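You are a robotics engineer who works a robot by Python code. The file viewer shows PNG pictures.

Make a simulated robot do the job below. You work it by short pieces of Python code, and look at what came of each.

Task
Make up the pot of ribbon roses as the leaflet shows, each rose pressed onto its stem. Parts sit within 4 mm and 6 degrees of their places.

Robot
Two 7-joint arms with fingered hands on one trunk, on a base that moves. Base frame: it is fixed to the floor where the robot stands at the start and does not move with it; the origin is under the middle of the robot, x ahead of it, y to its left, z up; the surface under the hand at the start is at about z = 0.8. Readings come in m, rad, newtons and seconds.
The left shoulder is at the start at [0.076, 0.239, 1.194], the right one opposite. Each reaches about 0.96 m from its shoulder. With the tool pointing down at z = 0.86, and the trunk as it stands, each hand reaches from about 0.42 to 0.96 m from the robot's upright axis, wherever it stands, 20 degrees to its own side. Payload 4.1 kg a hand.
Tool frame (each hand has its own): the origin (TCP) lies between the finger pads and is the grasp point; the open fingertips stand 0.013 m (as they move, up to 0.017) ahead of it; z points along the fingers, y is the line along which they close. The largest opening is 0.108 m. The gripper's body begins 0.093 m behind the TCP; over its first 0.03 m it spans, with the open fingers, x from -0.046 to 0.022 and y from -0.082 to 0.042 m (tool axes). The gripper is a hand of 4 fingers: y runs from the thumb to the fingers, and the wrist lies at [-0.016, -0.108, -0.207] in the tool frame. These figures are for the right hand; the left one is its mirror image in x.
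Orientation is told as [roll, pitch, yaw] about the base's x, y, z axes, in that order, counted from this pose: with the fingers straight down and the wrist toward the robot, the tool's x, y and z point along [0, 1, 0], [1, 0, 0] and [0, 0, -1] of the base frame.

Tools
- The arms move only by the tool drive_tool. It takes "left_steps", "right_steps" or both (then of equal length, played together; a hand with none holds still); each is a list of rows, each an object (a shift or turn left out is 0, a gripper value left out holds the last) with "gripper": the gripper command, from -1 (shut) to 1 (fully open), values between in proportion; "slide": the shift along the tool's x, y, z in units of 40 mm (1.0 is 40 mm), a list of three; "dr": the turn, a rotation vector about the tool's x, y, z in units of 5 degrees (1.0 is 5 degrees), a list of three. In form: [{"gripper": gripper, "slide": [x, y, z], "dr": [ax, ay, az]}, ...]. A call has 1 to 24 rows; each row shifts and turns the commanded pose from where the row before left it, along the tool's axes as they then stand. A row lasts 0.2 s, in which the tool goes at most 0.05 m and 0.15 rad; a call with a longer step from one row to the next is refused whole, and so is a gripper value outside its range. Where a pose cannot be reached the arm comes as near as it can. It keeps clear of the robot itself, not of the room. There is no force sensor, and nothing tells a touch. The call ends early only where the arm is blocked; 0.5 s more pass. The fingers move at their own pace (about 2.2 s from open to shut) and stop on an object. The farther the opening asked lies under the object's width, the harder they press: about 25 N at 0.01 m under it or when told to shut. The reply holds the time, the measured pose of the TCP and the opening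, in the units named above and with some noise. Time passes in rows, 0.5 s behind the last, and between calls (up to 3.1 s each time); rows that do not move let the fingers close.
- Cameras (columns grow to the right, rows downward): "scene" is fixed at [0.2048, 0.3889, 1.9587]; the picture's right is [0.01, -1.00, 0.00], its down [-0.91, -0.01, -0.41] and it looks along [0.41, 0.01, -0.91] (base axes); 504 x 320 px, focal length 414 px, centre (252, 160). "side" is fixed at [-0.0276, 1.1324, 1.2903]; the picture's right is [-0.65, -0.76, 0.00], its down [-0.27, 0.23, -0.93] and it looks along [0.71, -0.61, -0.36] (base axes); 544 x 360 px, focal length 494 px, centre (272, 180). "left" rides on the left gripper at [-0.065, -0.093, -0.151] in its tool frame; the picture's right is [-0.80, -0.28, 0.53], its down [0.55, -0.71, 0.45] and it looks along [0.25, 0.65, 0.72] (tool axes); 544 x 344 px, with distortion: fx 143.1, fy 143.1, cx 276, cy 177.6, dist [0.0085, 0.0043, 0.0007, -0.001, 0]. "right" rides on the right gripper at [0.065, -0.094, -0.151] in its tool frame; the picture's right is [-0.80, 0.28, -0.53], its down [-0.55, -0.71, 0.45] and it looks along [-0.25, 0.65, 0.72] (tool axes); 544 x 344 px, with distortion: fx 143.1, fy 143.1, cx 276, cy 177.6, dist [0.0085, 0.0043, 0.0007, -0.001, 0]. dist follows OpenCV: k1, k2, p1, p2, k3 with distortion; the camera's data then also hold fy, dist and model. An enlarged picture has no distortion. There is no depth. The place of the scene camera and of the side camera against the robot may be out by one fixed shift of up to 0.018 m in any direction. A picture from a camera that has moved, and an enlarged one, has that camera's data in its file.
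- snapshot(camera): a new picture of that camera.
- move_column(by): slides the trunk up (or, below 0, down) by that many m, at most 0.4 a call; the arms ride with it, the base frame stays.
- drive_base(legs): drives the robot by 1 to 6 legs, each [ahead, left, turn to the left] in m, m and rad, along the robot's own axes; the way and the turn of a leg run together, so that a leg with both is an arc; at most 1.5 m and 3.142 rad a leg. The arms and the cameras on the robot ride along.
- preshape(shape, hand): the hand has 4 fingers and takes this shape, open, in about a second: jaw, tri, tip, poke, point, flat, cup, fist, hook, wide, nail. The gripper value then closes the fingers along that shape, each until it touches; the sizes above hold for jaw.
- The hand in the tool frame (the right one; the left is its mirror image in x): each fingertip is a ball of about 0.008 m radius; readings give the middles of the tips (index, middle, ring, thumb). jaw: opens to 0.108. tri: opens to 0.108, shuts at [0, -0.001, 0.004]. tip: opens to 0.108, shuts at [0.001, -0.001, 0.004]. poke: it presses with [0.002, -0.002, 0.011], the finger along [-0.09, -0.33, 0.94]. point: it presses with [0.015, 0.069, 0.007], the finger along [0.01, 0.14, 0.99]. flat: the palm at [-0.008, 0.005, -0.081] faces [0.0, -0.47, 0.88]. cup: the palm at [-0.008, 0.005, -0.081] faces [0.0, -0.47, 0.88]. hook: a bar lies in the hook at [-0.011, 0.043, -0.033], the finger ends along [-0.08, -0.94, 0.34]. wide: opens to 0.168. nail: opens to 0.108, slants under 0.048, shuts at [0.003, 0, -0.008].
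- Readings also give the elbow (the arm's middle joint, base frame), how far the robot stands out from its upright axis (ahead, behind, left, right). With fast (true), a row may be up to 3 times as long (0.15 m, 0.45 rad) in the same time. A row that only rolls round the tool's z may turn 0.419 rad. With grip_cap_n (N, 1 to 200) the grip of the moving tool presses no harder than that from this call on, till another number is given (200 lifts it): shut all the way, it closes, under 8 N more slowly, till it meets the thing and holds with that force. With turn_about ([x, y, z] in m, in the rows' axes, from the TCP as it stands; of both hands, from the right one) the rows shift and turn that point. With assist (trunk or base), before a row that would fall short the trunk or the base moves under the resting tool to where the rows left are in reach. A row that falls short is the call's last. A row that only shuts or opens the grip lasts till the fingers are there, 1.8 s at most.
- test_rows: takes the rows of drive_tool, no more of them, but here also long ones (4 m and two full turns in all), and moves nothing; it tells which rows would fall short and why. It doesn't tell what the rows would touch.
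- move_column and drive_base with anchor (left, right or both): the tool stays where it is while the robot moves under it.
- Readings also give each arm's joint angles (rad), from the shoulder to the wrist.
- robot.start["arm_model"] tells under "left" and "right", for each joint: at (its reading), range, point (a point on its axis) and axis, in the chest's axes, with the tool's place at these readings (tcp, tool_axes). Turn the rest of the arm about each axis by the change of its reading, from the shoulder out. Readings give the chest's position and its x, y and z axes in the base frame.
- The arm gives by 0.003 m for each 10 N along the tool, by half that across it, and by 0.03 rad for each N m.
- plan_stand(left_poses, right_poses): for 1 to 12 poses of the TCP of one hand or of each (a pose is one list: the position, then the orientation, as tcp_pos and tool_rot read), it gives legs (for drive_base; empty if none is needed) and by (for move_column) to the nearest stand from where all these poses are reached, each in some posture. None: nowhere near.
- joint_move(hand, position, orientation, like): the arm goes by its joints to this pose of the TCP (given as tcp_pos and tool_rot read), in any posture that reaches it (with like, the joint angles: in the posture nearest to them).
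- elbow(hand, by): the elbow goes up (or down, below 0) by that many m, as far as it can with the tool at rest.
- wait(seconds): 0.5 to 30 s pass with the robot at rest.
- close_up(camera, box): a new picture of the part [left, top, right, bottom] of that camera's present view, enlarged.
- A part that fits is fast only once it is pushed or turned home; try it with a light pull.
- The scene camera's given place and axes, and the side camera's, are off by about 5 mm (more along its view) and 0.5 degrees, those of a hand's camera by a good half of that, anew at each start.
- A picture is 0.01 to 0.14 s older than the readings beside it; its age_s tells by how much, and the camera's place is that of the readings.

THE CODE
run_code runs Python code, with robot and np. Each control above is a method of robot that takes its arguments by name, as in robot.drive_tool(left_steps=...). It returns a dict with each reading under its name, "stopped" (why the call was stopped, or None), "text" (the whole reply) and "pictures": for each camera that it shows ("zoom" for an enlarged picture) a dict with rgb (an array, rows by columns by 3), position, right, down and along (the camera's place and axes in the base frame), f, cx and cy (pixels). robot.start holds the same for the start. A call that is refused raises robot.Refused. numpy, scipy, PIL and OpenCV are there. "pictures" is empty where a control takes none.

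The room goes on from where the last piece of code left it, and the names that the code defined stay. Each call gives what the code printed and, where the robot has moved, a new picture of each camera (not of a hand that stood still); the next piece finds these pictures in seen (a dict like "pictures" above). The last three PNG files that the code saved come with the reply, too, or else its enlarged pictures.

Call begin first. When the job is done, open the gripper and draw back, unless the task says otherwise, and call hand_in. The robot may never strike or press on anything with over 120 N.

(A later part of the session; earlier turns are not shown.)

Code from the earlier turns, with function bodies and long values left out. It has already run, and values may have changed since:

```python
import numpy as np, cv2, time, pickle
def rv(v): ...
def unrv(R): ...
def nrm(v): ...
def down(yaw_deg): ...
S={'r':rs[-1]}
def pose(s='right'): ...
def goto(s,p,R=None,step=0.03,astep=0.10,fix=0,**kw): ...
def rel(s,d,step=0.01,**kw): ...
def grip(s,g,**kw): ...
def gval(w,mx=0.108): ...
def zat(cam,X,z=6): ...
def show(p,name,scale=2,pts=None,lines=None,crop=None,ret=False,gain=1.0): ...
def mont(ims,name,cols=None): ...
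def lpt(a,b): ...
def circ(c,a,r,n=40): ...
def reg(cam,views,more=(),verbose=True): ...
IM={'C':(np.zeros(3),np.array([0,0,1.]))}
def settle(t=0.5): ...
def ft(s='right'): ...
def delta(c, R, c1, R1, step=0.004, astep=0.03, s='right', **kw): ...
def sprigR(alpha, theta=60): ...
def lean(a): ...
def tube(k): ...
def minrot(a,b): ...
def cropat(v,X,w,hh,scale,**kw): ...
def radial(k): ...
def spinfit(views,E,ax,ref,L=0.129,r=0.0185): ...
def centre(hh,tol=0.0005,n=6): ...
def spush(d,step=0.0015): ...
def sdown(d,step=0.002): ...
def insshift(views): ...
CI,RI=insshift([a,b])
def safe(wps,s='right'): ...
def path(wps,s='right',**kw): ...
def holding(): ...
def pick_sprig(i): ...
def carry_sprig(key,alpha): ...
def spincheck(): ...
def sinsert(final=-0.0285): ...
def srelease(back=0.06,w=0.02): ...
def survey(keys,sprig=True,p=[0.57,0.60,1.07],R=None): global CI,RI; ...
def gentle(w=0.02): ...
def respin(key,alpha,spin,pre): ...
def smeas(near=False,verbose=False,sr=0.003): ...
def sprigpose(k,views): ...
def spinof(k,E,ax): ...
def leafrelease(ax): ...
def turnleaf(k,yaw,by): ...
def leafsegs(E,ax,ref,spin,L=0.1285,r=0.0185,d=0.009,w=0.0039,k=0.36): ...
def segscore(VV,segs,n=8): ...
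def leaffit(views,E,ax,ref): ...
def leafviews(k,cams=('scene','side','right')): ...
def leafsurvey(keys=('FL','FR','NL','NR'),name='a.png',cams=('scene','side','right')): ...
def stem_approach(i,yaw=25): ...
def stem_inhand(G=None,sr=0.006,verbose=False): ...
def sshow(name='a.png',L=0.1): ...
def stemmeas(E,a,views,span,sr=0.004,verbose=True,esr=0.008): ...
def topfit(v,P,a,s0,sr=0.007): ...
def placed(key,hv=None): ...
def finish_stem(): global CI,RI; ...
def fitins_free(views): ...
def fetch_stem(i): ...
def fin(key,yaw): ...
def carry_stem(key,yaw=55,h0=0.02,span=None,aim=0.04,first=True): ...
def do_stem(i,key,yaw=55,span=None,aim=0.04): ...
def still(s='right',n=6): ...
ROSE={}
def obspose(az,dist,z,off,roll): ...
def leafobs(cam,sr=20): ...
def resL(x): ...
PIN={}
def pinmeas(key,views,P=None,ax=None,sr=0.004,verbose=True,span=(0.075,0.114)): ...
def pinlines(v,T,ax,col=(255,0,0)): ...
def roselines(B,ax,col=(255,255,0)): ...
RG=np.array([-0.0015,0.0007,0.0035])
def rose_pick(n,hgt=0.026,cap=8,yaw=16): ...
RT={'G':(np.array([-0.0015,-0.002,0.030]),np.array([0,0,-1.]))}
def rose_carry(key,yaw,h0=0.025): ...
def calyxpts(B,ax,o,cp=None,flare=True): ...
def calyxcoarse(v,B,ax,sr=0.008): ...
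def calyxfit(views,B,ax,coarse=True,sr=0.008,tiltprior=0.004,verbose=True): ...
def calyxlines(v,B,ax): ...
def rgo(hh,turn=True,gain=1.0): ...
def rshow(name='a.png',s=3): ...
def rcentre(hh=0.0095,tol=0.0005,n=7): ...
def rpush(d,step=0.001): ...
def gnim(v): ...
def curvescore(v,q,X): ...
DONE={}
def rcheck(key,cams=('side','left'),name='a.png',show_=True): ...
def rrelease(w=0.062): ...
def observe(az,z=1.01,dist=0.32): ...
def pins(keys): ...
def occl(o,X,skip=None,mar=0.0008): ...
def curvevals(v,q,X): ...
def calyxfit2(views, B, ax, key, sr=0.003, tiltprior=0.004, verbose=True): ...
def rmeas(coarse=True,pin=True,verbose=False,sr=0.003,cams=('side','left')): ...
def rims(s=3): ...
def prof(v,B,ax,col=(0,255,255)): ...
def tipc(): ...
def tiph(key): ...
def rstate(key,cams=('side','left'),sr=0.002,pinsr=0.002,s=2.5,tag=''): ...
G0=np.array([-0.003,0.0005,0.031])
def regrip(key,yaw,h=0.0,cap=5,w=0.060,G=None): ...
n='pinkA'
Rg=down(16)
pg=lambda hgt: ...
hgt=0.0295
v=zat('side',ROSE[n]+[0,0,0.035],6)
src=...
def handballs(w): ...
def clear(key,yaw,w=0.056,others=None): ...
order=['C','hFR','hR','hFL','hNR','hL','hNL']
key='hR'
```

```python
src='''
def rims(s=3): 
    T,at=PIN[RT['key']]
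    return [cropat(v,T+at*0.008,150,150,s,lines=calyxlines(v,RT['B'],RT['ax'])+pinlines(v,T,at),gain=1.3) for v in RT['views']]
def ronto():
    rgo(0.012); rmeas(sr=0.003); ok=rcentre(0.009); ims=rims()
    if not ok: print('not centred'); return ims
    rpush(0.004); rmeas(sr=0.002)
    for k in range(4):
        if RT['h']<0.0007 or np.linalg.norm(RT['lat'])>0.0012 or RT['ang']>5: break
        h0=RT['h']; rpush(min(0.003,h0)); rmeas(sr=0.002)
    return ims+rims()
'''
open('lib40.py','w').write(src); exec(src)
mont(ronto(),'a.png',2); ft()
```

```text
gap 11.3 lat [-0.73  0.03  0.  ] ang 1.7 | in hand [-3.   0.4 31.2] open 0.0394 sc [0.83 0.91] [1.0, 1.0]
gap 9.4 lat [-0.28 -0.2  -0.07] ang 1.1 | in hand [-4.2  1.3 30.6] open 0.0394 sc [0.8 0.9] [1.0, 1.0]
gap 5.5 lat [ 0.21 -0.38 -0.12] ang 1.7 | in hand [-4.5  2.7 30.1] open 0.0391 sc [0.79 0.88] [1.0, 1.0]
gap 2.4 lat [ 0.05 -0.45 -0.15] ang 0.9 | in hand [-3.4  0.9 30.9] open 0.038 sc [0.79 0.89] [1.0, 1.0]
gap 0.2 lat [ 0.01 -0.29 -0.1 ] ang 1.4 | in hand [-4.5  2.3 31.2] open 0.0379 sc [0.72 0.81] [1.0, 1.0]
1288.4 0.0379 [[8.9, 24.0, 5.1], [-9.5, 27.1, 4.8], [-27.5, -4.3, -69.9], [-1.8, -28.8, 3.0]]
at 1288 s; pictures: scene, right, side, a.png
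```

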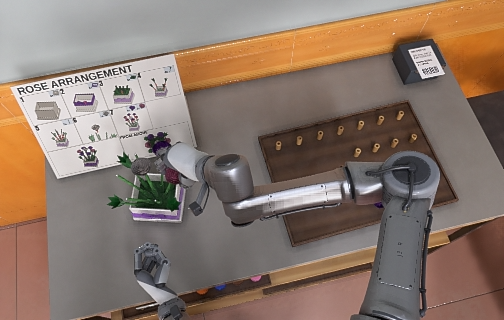

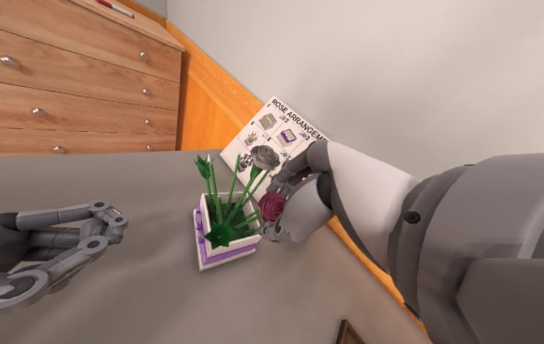

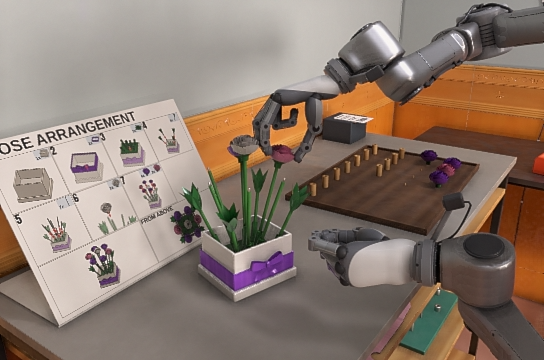

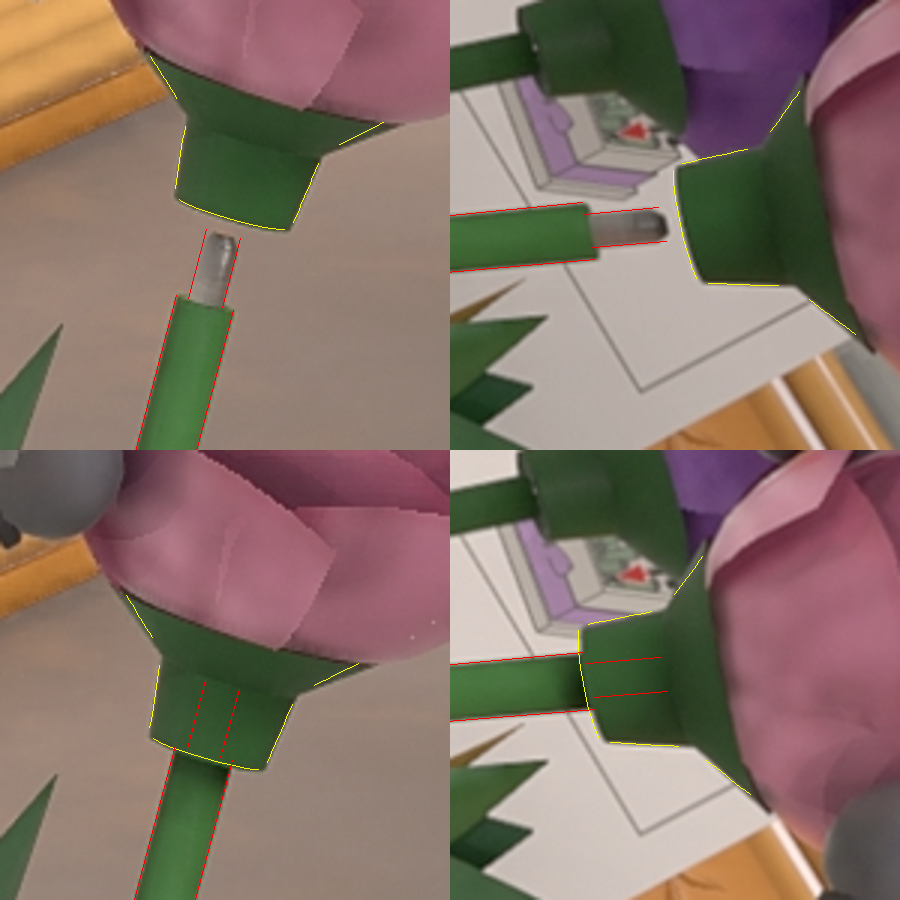

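```python
T,at=PIN[key]; print(tiph(key))
grip('right',gval(0.050)); settle(); th,tl=tiph(key); rel('right',at*(0.040-th),step=0.004); still(); ims=rstate(key,tag='open')
grip('right',-1,grip_cap_n=7); settle(2.0); ims+=rstate(key,tag='shut'); ft(); print(RT['ax']-PIN[key][1])
mont(ims,'a.png',2)
```

```text
(np.float64(0.0274226798672694), array([-0.0051,  0.0021,  0.0006]))
open gap 0.86 lat 0.58 ang 11.0 lean 1.6 | tips h 41.0 [-3.5  1.8  0.6] open 0.0496 tipz [4.9 4.1 3. ] [0.78 0.86]
shut gap 0.67 lat 0.46 ang 10.3 lean 1.9 | tips h 40.9 [-4.3  3.3  1.1] open 0.0254 tipz [3.8 4.7 3. ] [0.79 0.83]
1297.0 0.0254 [[9.3, 16.2, 3.8], [-10.0, 21.6, 4.7], [-26.6, -5.8, -68.2], [-1.5, -22.2, 3.0]]
[ 0.0135 -0.1641 -0.0734]
at 1297 s; pictures: scene, right, side, a.png
```

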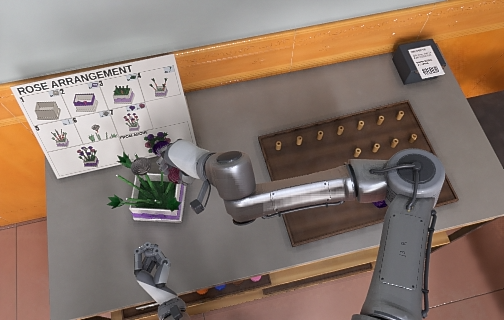

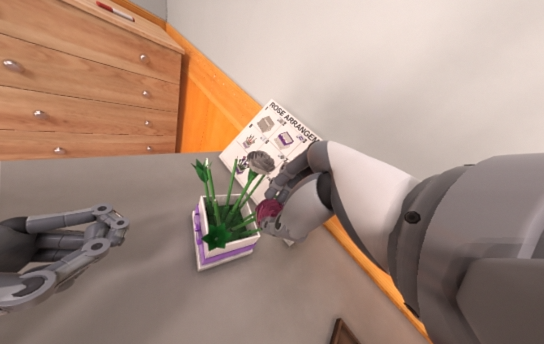

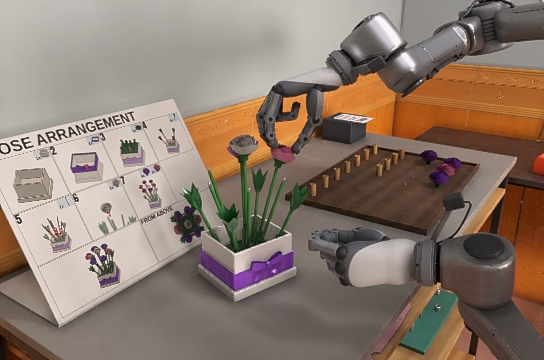

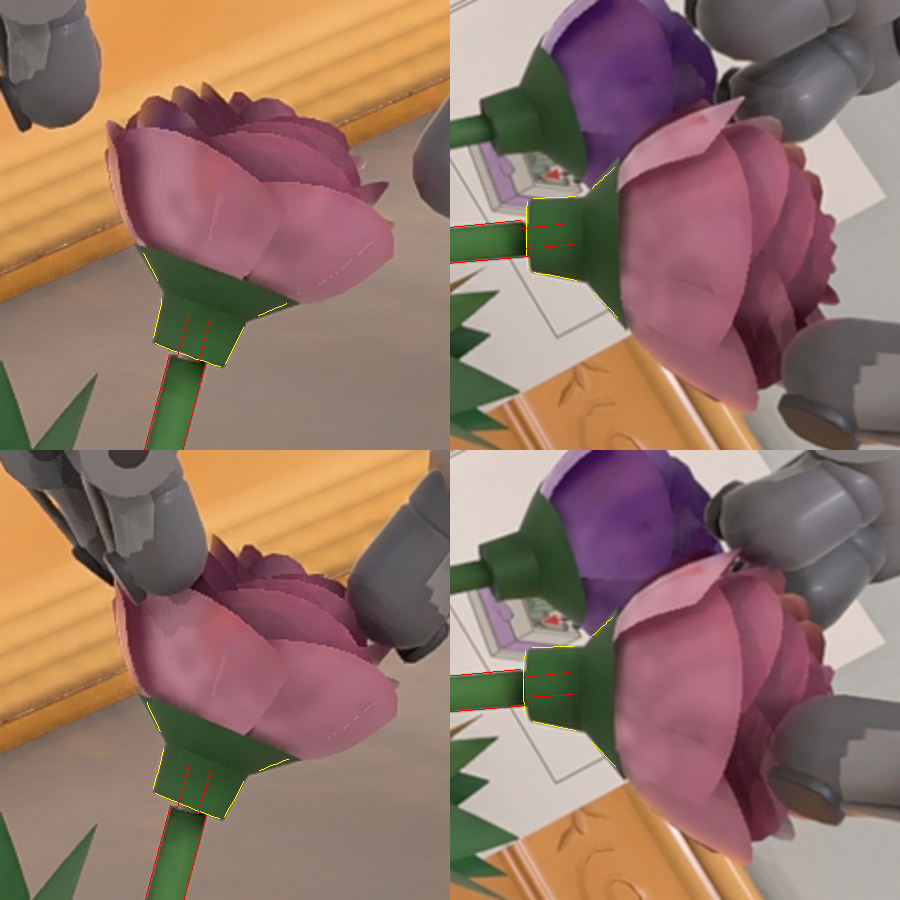

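```python
src='''
def rstraight(key,gain=0.9,push=0.0):
    T,at=PIN[key]; D=rv(unrv(minrot(RT['ax'],at))*gain); c=T+at*0.002
    delta(c,np.eye(3),c-at*push,D,step=0.002,astep=0.03)
'''
open('lib41.py','w').write(src); exec(src)
rstraight(key,0.9,0.0005); ims=rstate(key,tag='turned'); print(RT['ax']-PIN[key][1])
mont(ims,'a.png',2)
```

```text
turned gap 0.06 lat 0.06 ang 0.7 lean 2.2 | tips h 41.0 [-3.4 10.5  3.6] open 0.0233 tipz [4.5 4.7 3. ] [0.74 0.82]
[-0.0053 -0.0102 -0.0037]
at 1299 s; pictures: scene, right, side, a.png
```

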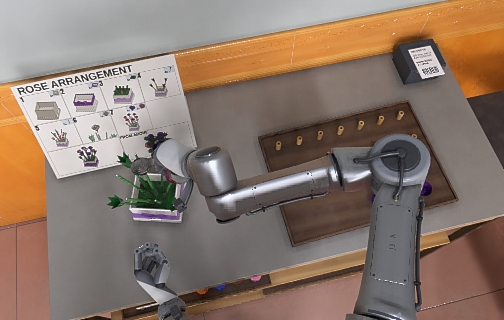

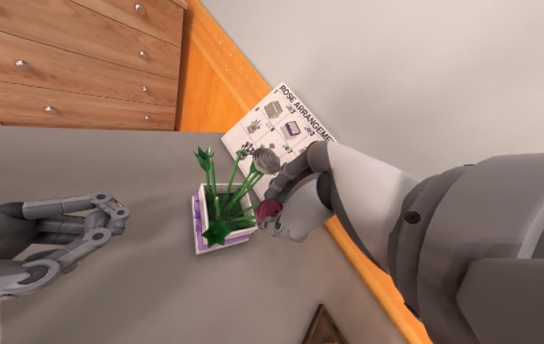

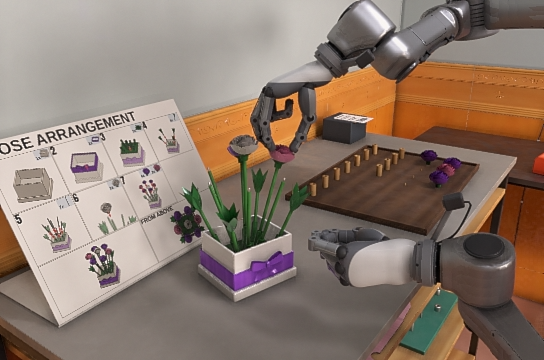

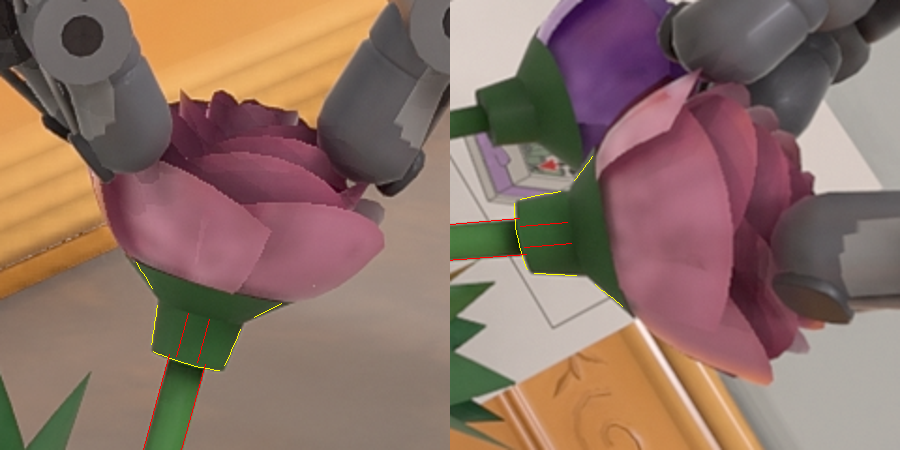

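```python
rpush(0.0025); ims=rstate(key,tag='pressed')
T,at=PIN[key]; rel('right',at*0.002,step=0.002); grip('right',gval(0.045)); settle(); rel('right',at*0.008,step=0.004); still(); ims+=rstate(key,tag='free')
mont(ims,'a.png',2)
```

```text
pressed gap -0.45 lat 0.20 ang 1.5 lean 2.2 | tips h 38.8 [-4.1 10.3  3.6] open 0.0256 tipz [4.2 3.8 3.3] [0.76 0.82]
free gap 0.17 lat 0.04 ang 0.8 lean 1.6 | tips h 46.3 [-4.3  7.8  2.6] open 0.0462 tipz [4.2 4.2 2.8] [0.74 0.76]
at 1305 s; pictures: scene, right, side, a.png
```

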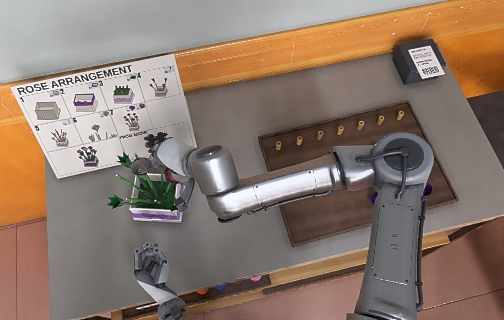

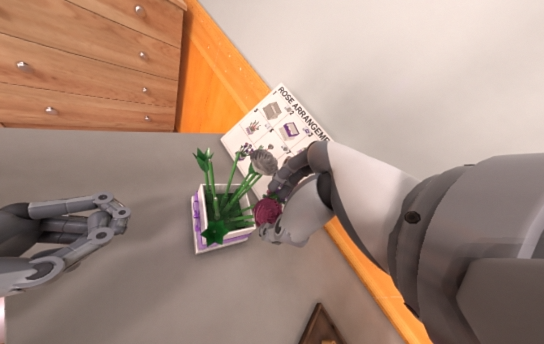

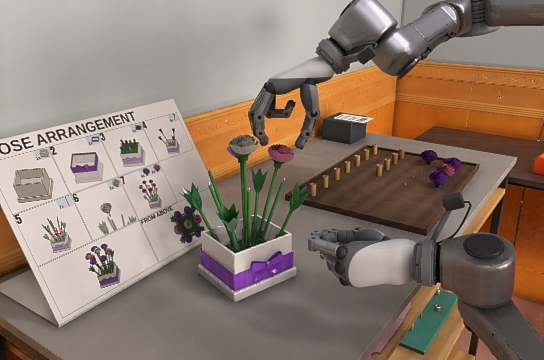

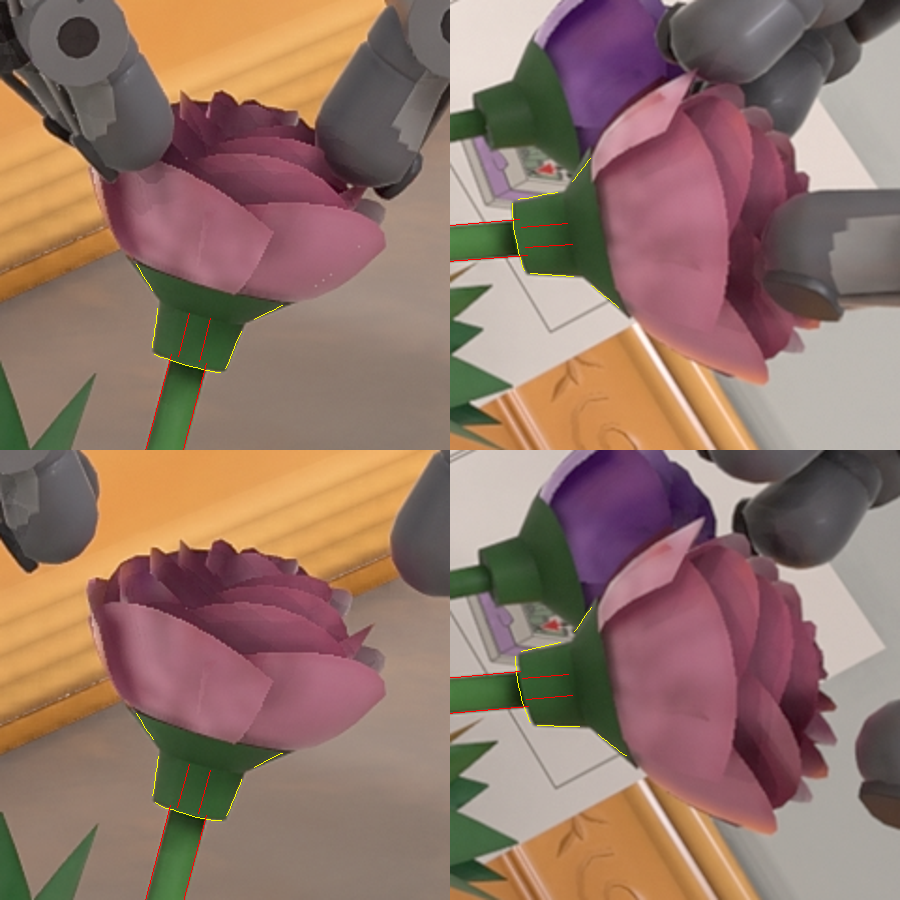

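```python
src='''
def rleave(key):
    DONE[key]=(RT['B'],RT['ax']); T,at=PIN[key]; rel('right',at*0.04,step=0.01); p0,R0_=pose()
    goto('right',[p0[0],p0[1],max(p0[2],1.13)],R0_,step=0.02)
def rose_pick(n,hgt=0.0295,cap=8,yaw=16):
    Rg=down(yaw); pg=ROSE[n]+[0,0,hgt]-Rg@RG; p0,_=pose()
    grip('right',gval(0.060))
    path(([([0.64,0.42,1.13],down(33)),([0.64,0.25,1.02],down(20))] if p0[1]>0.4 else [])+[(pg+[0,0,0.10],Rg)],step=0.035); still(); goto('right',pg+[0,0,0.035],Rg,step=0.02); still()
    goto('right',pg,Rg,step=0.007); still()
    for k in range(3):
        p0,_=pose(); o=pg-p0
        if np.linalg.norm(o)<0.0013: break
        rel('right',o*0.7); settle()
    print('tcp-aim',((pose()[0]-pg)*1000).round(1))
    grip('right',-1,grip_cap_n=cap); settle(1.5); ft()
    rel('right',[0,0,0.012],step=0.004); settle(); ft()
    RT['G']=(np.array([-0.0035,0.0008,0.0315]),np.array([0,0,-1.]))
    v=zat('side',ROSE[n]+[0,0,0.035],6); show(v,'a.png',1.3,gain=1.3)
def rose_carry(key,yaw,h0=0.02):
    T,ax=PIN[key]; G=RT['G']; Rw=lean(ax)@down(yaw); Rw=minrot(Rw@G[1],ax)@Rw; pw=T+ax*h0-Rw@G[0]; p0,R0_=pose()
    hi=pw+ax*0.05; hi2=np.array([hi[0],hi[1],max(hi[2],1.135)])
    path([([p0[0],p0[1]+0.05,0.98],R0_),([0.62,0.42,1.135],down((yaw+16)/2)),(hi2,Rw),(hi,Rw)],step=0.035); goto('right',pw,Rw,step=0.012); RT['key']=key; still(); ft()
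'''
open('lib42.py','w').write(src); exec(src)
rleave('hR'); rose_pick('purC')
```

```text
goto err mm [ 2.  -1.5 -2. ] deg 0.31
tcp-aim [-0.2  0.3 -0.7]
1325.0 0.0424 [[10.4, 27.5, 3.6], [-9.1, 28.5, 4.7], [-27.9, -4.5, -71.4], [-2.0, -30.2, 3.0]]
1326.6 0.0422 [[10.4, 27.5, 3.6], [-9.1, 28.5, 4.7], [-27.9, -4.5, -71.4], [-2.0, -30.2, 3.0]]
at 1327 s; pictures: scene, right, side, a.png
```

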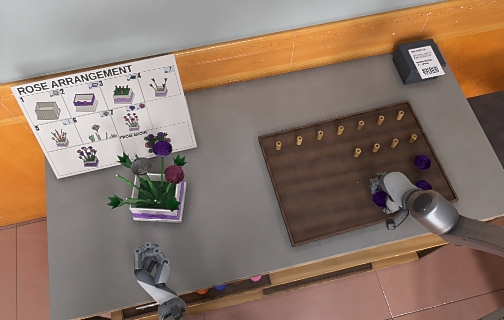

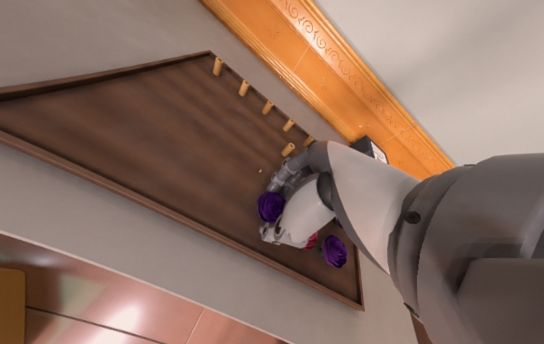

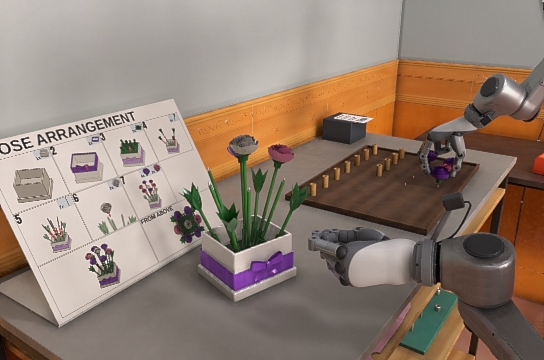

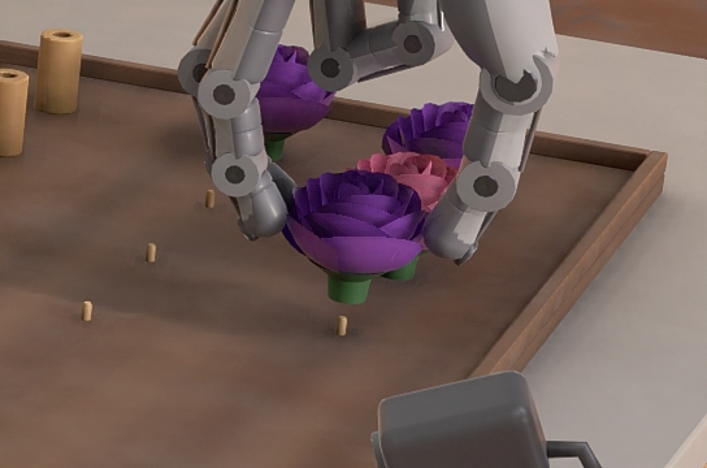

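```python
src_=open('lib10.py').read(); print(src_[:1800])
for yaw in (50,58,66):
    T,ax=PIN['hFL']; Rw=lean(ax)@down(yaw); pw=T-Rw@G0
    print(yaw,pw.round(3),robot.plan_stand(right_poses=[list(map(float,pw))+list(map(float,torpy(Rw)))])['text'][:200] if 'torpy' in globals() else '')
```

```text
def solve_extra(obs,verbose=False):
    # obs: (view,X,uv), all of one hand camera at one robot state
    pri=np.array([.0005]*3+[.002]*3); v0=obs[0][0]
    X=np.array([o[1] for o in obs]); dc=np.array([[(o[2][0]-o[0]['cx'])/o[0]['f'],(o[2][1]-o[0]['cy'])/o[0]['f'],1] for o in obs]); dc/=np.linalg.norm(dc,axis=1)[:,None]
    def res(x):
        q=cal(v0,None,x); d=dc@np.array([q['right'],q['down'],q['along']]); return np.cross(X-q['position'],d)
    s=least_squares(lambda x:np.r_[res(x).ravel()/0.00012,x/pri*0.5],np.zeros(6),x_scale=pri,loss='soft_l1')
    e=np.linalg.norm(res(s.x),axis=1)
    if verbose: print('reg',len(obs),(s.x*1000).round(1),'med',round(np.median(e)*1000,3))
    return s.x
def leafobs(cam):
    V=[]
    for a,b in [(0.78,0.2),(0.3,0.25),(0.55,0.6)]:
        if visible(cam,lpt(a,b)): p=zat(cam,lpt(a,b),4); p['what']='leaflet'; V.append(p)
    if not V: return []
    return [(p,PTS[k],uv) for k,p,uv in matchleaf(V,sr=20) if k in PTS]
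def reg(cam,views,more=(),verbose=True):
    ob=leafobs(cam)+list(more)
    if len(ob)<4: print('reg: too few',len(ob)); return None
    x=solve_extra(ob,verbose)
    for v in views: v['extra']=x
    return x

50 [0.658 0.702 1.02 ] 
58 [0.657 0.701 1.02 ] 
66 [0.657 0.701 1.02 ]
at 1327 s; pictures: none, as the robot has not moved
```

```python
Lc=[lpt(a,b) for a,b in ((0,0),(1,0),(1,1),(0,1))]; print(np.round(Lc,3))
Ln=nrm(np.cross(Lc[1]-Lc[0],Lc[3]-Lc[0])); Ln*=np.sign(Ln[2])
T,ax=PIN['hFL']; Rw=lean(ax)@down(58); pw=T-Rw@G0
X=pw+np.vstack([handballs(0.056),[[0.025,0.078,-0.14],[-0.051,0.078,-0.14],[0.065,-0.094,-0.151]]])@Rw.T
dmin=((X-Lc[0])@Ln).min(); print('to leaflet plane',dmin)
safe([(pw+ax*0.1,Rw),(pw,Rw)],'right')
if dmin>0.03:
    rose_carry('hFL',58,0.020); key='hFL'
    rmeas(sr=0.006,pin=0.004,verbose=True); mont(rims(4),'a.png')
```

```text
[[0.652 0.975 0.812]
 [0.767 0.566 0.812]
 [0.912 0.605 1.073]
 [0.797 1.014 1.073]]
to leaflet plane 0.09957926679266006
1339.7 0.0403 [[9.5, 25.8, 5.1], [-10.3, 27.6, 3.9], [-27.9, -4.5, -71.4], [-1.8, -29.8, 3.2]]
calyx score [0.85 0.61] visible [1.0, 0.87]
hFL [('side', 1.19), ('left', 1.18)] res [0. 0.] lean 2.1
gap 19.4 lat [ 0.19  1.44 -0.29] ang 1.5 | in hand [-4.4  0.7 31.5] open 0.0403 sc [0.85 0.61] [1.0, 0.87]
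at 1340 s; pictures: scene, right, side, a.png
```

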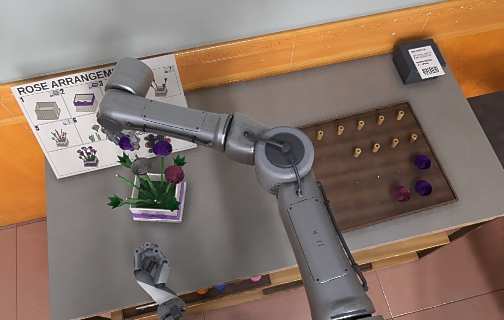

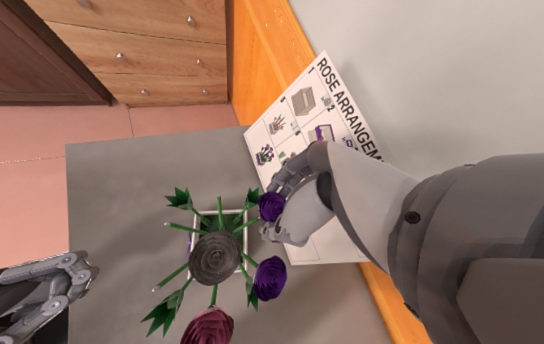

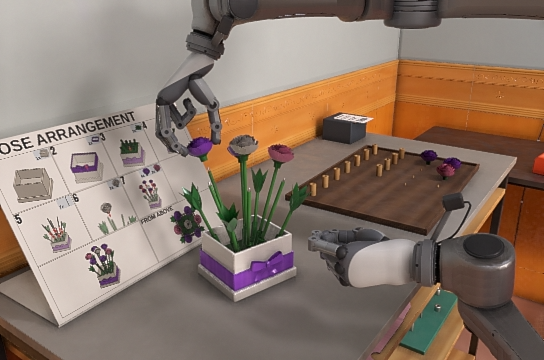

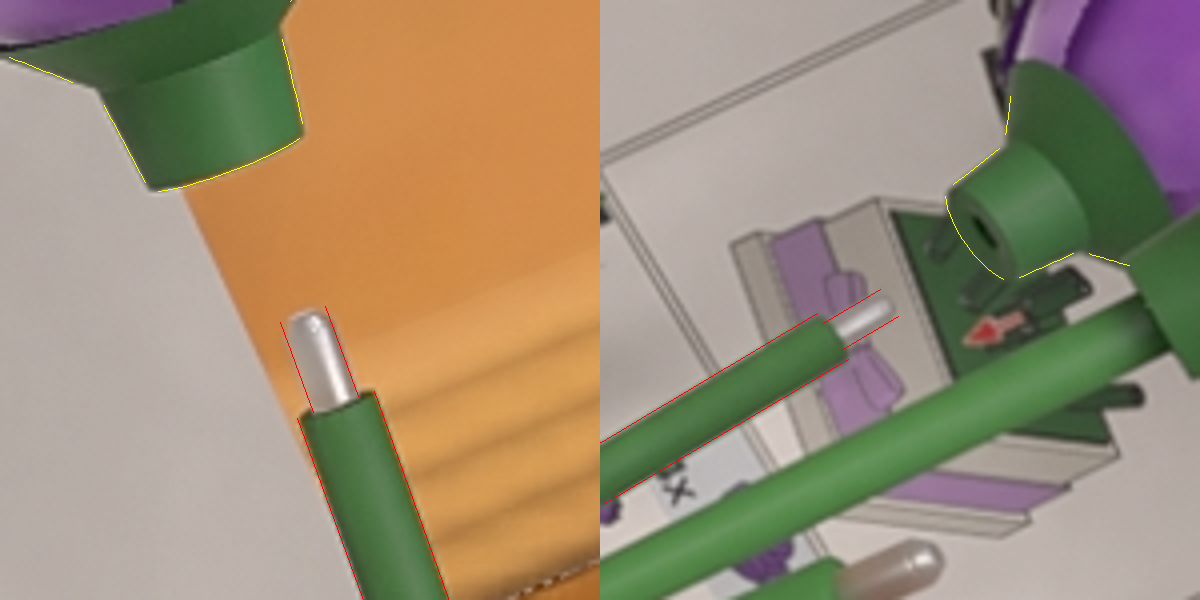

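```python
rgo(0.012); rmeas(sr=0.003); ok=rcentre(0.009); print(ok); mont(rims(4),'a.png')
```

```text
gap 11.4 lat [-1.   -1.26  0.51] ang 0.9 | in hand [-3.7  1.5 32. ] open 0.0386 sc [0.84 0.63] [1.0, 0.93]
gap 9.2 lat [ 0.14 -0.56  0.04] ang 2.0 | in hand [-3.3  1.8 32.4] open 0.0387 sc [0.86 0.74] [1.0, 0.93]
gap 9.2 lat [-0.57 -0.02  0.18] ang 1.8 | in hand [-4.3 -0.3 32. ] open 0.04 sc [0.86 0.72] [1.0, 0.94]
gap 8.3 lat [-0.23 -0.01  0.07] ang 0.3 | in hand [-3.3  1.  31.4] open 0.0395 sc [0.85 0.72] [1.0, 0.94]
True
at 1345 s; pictures: scene, right, side, a.png
```

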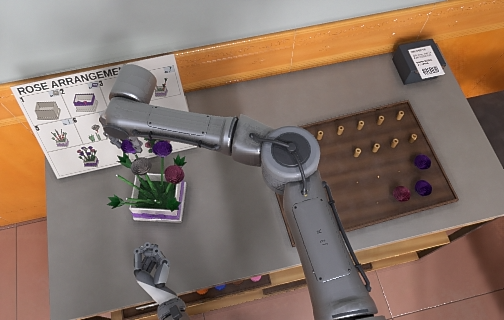

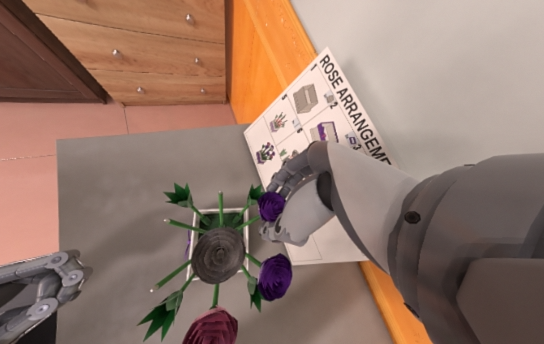

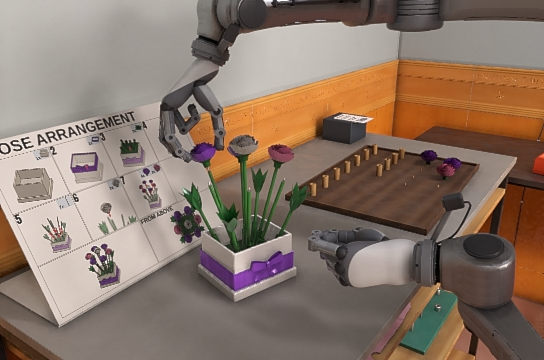

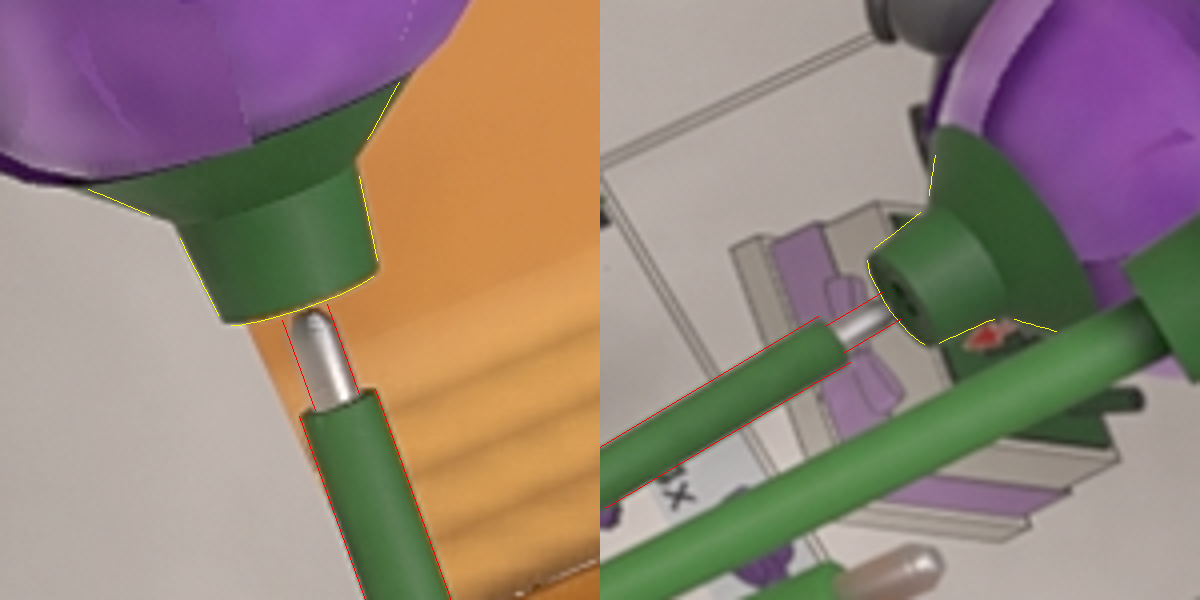

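```python
src='''
def rslide():
    rpush(0.004); rmeas(sr=0.002)
    for k in range(4):
        if RT['h']<0.0007 or np.linalg.norm(RT['lat'])>0.0012 or RT['ang']>5: break
        rpush(min(0.003,RT['h'])); rmeas(sr=0.002)
    return RT['h']<0.0009
def rtop(key):
    T,at=PIN[key]; grip('right',gval(0.050)); settle(); th,tl=tiph(key); rel('right',at*(0.0395-th),step=0.004); still(); ims=rstate(key,tag='open')
    grip('right',-1,grip_cap_n=7); settle(2.0); ims+=rstate(key,tag='shut'); print(RT['ax']-PIN[key][1]); return ims
def rpress(key,d=0.0025):
    ims=[]
    for k in range(3):
        if RT['ang']<2.5: break
        rstraight(key,0.9,0.0005); ims=rstate(key,tag='turned')
    if RT['ang']>3.5: print('not straight'); return ims
    rpush(d); ims=rstate(key,tag='pressed')
    T,at=PIN[key]; rel('right',at*0.002,step=0.002); grip('right',gval(0.045)); settle(); rel('right',at*0.008,step=0.004); still(); settle(1.0); return ims+rstate(key,tag='free')
'''
open('lib43.py','w').write(src); exec(src)
ok=rslide(); ims=rims()
if ok: ims+=rtop(key)
mont(ims,'a.png',2)
```

```text
gap 5.5 lat [ 0.1   0.34 -0.09] ang 0.8 | in hand [-2.  -0.4 31.4] open 0.0398 sc [0.89 0.7 ] [1.0, 0.98]
gap 2.1 lat [-0.37 -0.18  0.14] ang 1.4 | in hand [-2.4  0.5 32.3] open 0.0394 sc [0.91 0.73] [1.0, 0.96]
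gap 1.3 lat [-0.18 -0.23  0.09] ang 2.9 | in hand [-3.  -0.7 31. ] open 0.0398 sc [0.84 0.69] [1.0, 0.94]
gap 0.1 lat [ 0.23  0.31 -0.12] ang 2.6 | in hand [-2.8 -0.1 30.8] open 0.0385 sc [0.84 0.67] [1.0, 0.96]
open gap 0.33 lat 0.38 ang 9.2 lean 2.1 | tips h 40.1 [-3.3  4.5  0.3] open 0.0495 tipz [3.1 4.7 3. ] [0.84 0.79]
shut gap 0.70 lat 4.67 ang 5.5 lean 2.4 | tips h 40.9 [-3.3  9.6 -0.1] open 0.0241 tipz [4.1 3.6 3. ] [0.46 0.25]
[ 0.083   0.0349 -0.0347]
at 1361 s; pictures: scene, right, side, a.png
```

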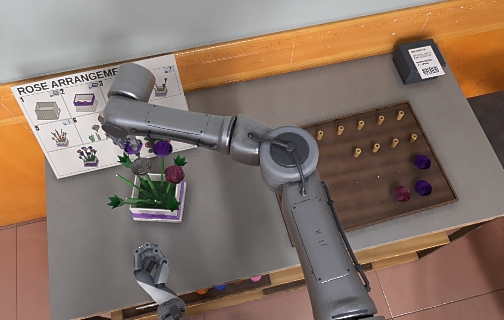

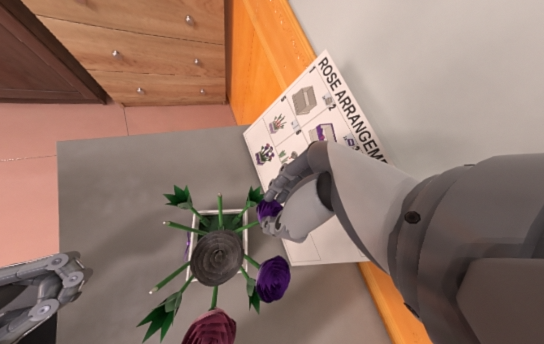

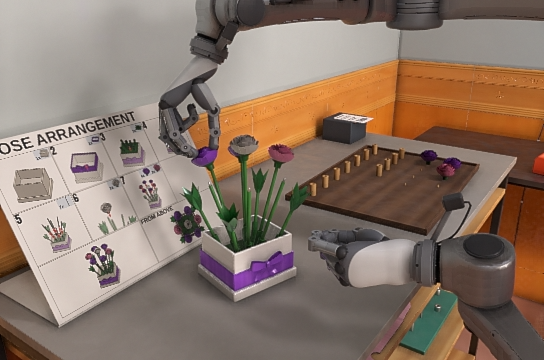

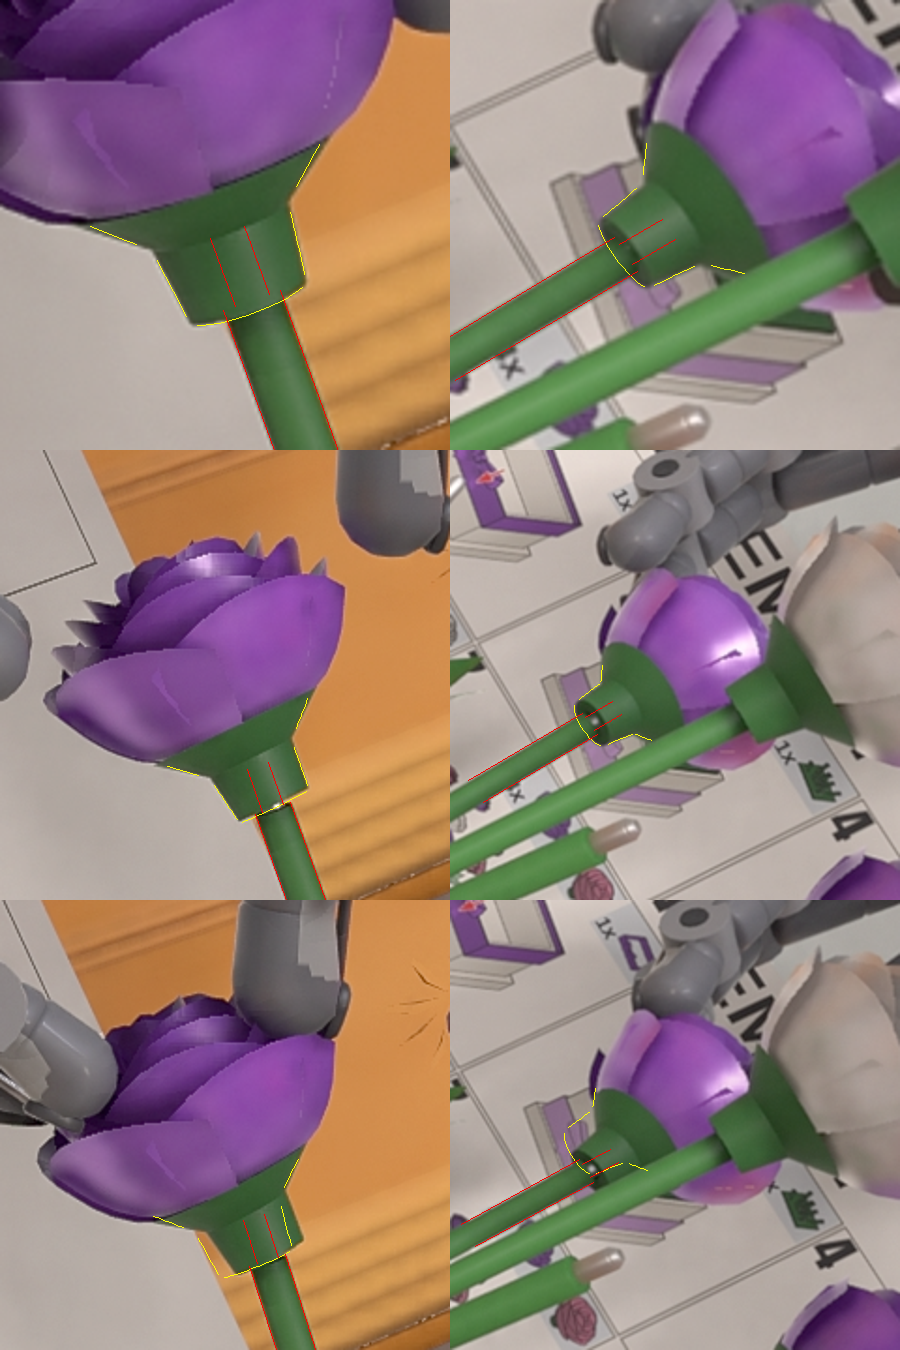

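```python
src='''
def rstate(key,cams=('side','left'),sr=0.002,pinsr=0.005,s=2.5,tag=''):
    settle(); T,at=PIN[key]; vs=[zat(c,T+at*0.012,6) for c in cams]; reg('left',[v for v in vs if v['cam']=='left'],verbose=False)
    T,at=pinmeas(key,vs,T-at*0.1185,at,sr=pinsr,verbose=False,span=(0.09,0.113))
    B,ax,sc=calyxfit2(vs,T,at,key,sr,tiltprior=0.002,verbose=False)
    d=B-T; hh=d@at; th,tl=tiph(key); m_,a_=tube(key)
    print(tag,'gap %.2f lat %.2f ang %.1f lean %.1f'%(hh*1000,np.linalg.norm(d-hh*at)*1000,np.degrees(np.arccos(min(1,ax@at))),np.degrees(np.arccos(at@a_))),((at-a_)*135).round(1),'| tips h %.1f'%(th*1000),(tl*1000).round(1),'open',S['r']['right_opening'],sc.round(2))
    RT.update(B=B,ax=ax,h=hh,views=vs,ang=np.degrees(np.arccos(min(1,ax@at))),sc=sc)
    return [cropat(v,m_+a_*0.14,240,240,s*0.75,lines=calyxlines(v,B,ax)+pinlines(v,T,at),gain=1.3) for v in vs]
'''
open('lib44.py','w').write(src); exec(src)
ims=rstate(key); print(RT['ax']-PIN[key][1]); mont(ims,'a.png',2)
```

```text
gap 0.46 lat 0.65 ang 11.1 lean 2.5 [ 4.6 -3.4 -0.9] | tips h 40.9 [-3.5  9.7 -0.1] open 0.0241 [0.81 0.75]
[ 0.0962  0.1537 -0.0675]
at 1362 s; pictures: scene, side, a.png
```

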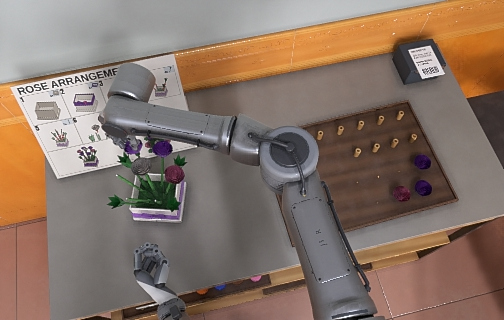

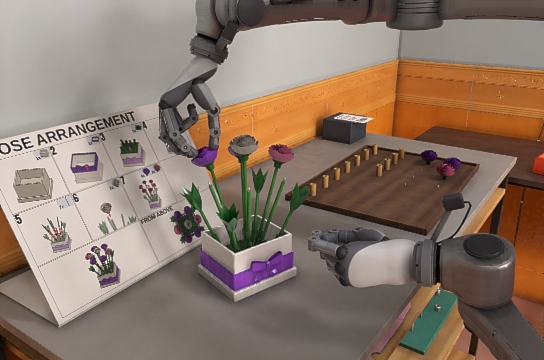

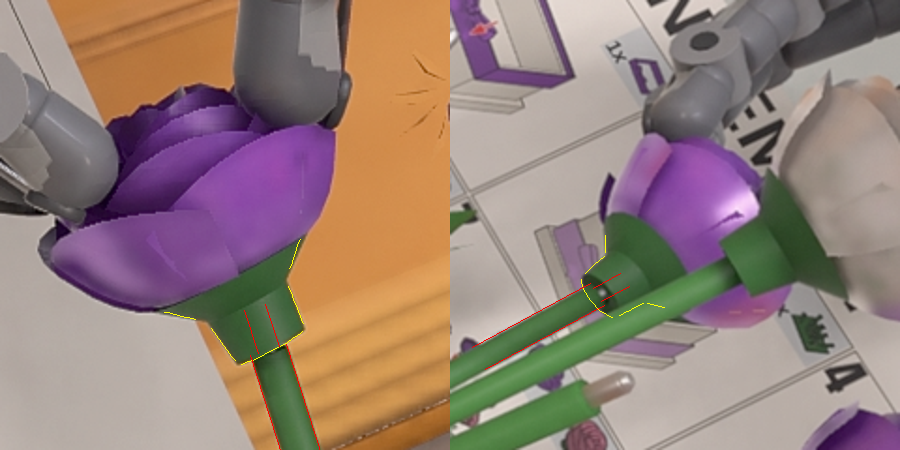

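```python
ims=rpress(key); mont(ims,'a.png',2)
```

```text
turned gap -0.13 lat 0.38 ang 3.5 lean 3.1 [ 6.2 -3.7 -1.4] | tips h 41.6 [-8.   5.7  1.9] open 0.0214 [0.75 0.7 ]
turned gap -0.41 lat 0.03 ang 1.6 lean 3.8 [ 7.2 -5.2 -1.5] | tips h 40.5 [-9.   4.4  2.5] open 0.0213 [0.74 0.69]
pressed gap -0.37 lat 0.44 ang 1.6 lean 3.6 [ 7.  -4.7 -1.5] | tips h 40.0 [-7.7  3.8  2.1] open 0.0214 [0.75 0.67]
free gap -0.07 lat 0.14 ang 1.2 lean 2.3 [ 5.1 -0.2 -1.5] | tips h 46.5 [-4.9 -0.2  1.6] open 0.0453 [0.8  0.74]
at 1372 s; pictures: scene, right, side, a.png
```

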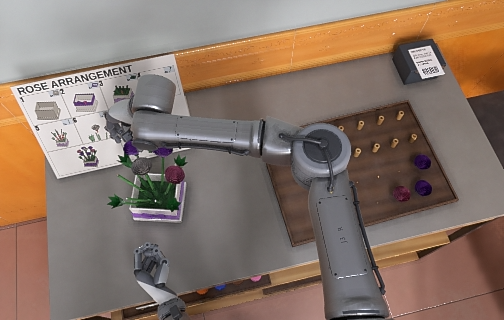

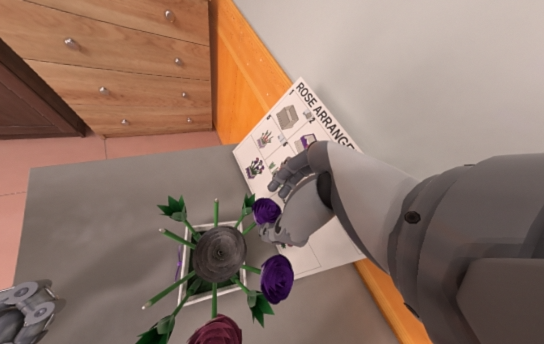

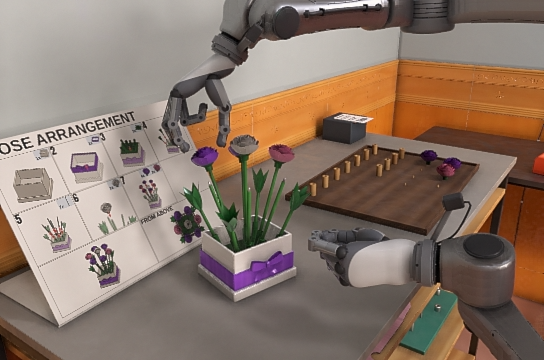

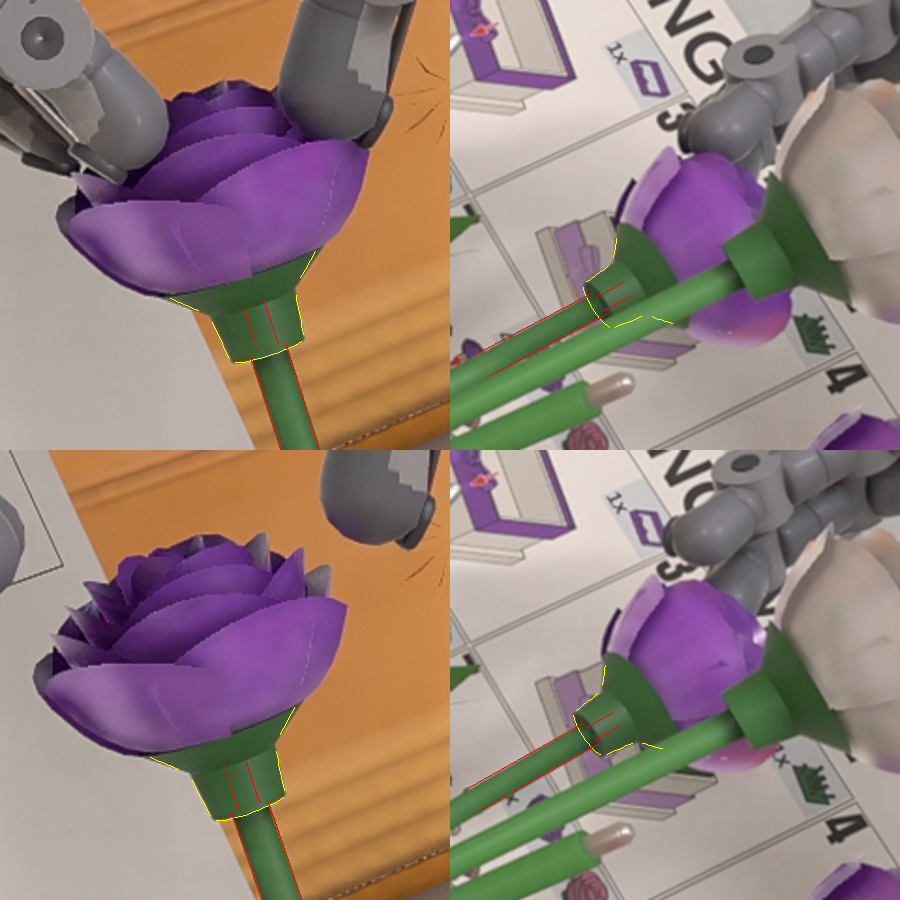

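```python
rleave('hFL'); path([([0.64,0.42,1.13],down(33))],step=0.035); still()
old={k:PIN[k][0].copy() for k in PIN}
vL,vD=pins(['hNR','hL','hNL'])
for k in ['hNR','hL','hNL']: print(k,((PIN[k][0]-old[k])*1000).round(1),((PIN[k][1]-tube(k)[1])*135).round(1))
v=zat('side',CI+[0,0,-0.03],4); v2=zat('scene',CI+[0,0,0.0],6)
L=[(circ(tube(k)[0],tube(k)[1],0.0045),(255,0,0)) for k in IM]
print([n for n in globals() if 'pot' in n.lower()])
mont([show(x,None,1.5,lines=L,ret=True,gain=1.4) for x in (v,v2)],'a.png',1)
```

```text
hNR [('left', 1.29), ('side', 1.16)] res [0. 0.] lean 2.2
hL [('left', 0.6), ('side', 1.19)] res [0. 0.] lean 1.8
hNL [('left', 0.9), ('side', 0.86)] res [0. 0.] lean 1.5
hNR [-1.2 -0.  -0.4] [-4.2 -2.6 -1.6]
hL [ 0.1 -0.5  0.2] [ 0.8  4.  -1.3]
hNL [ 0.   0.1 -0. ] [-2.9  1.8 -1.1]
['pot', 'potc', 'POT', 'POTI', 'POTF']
at 1379 s; pictures: scene, right, side, a.png
```

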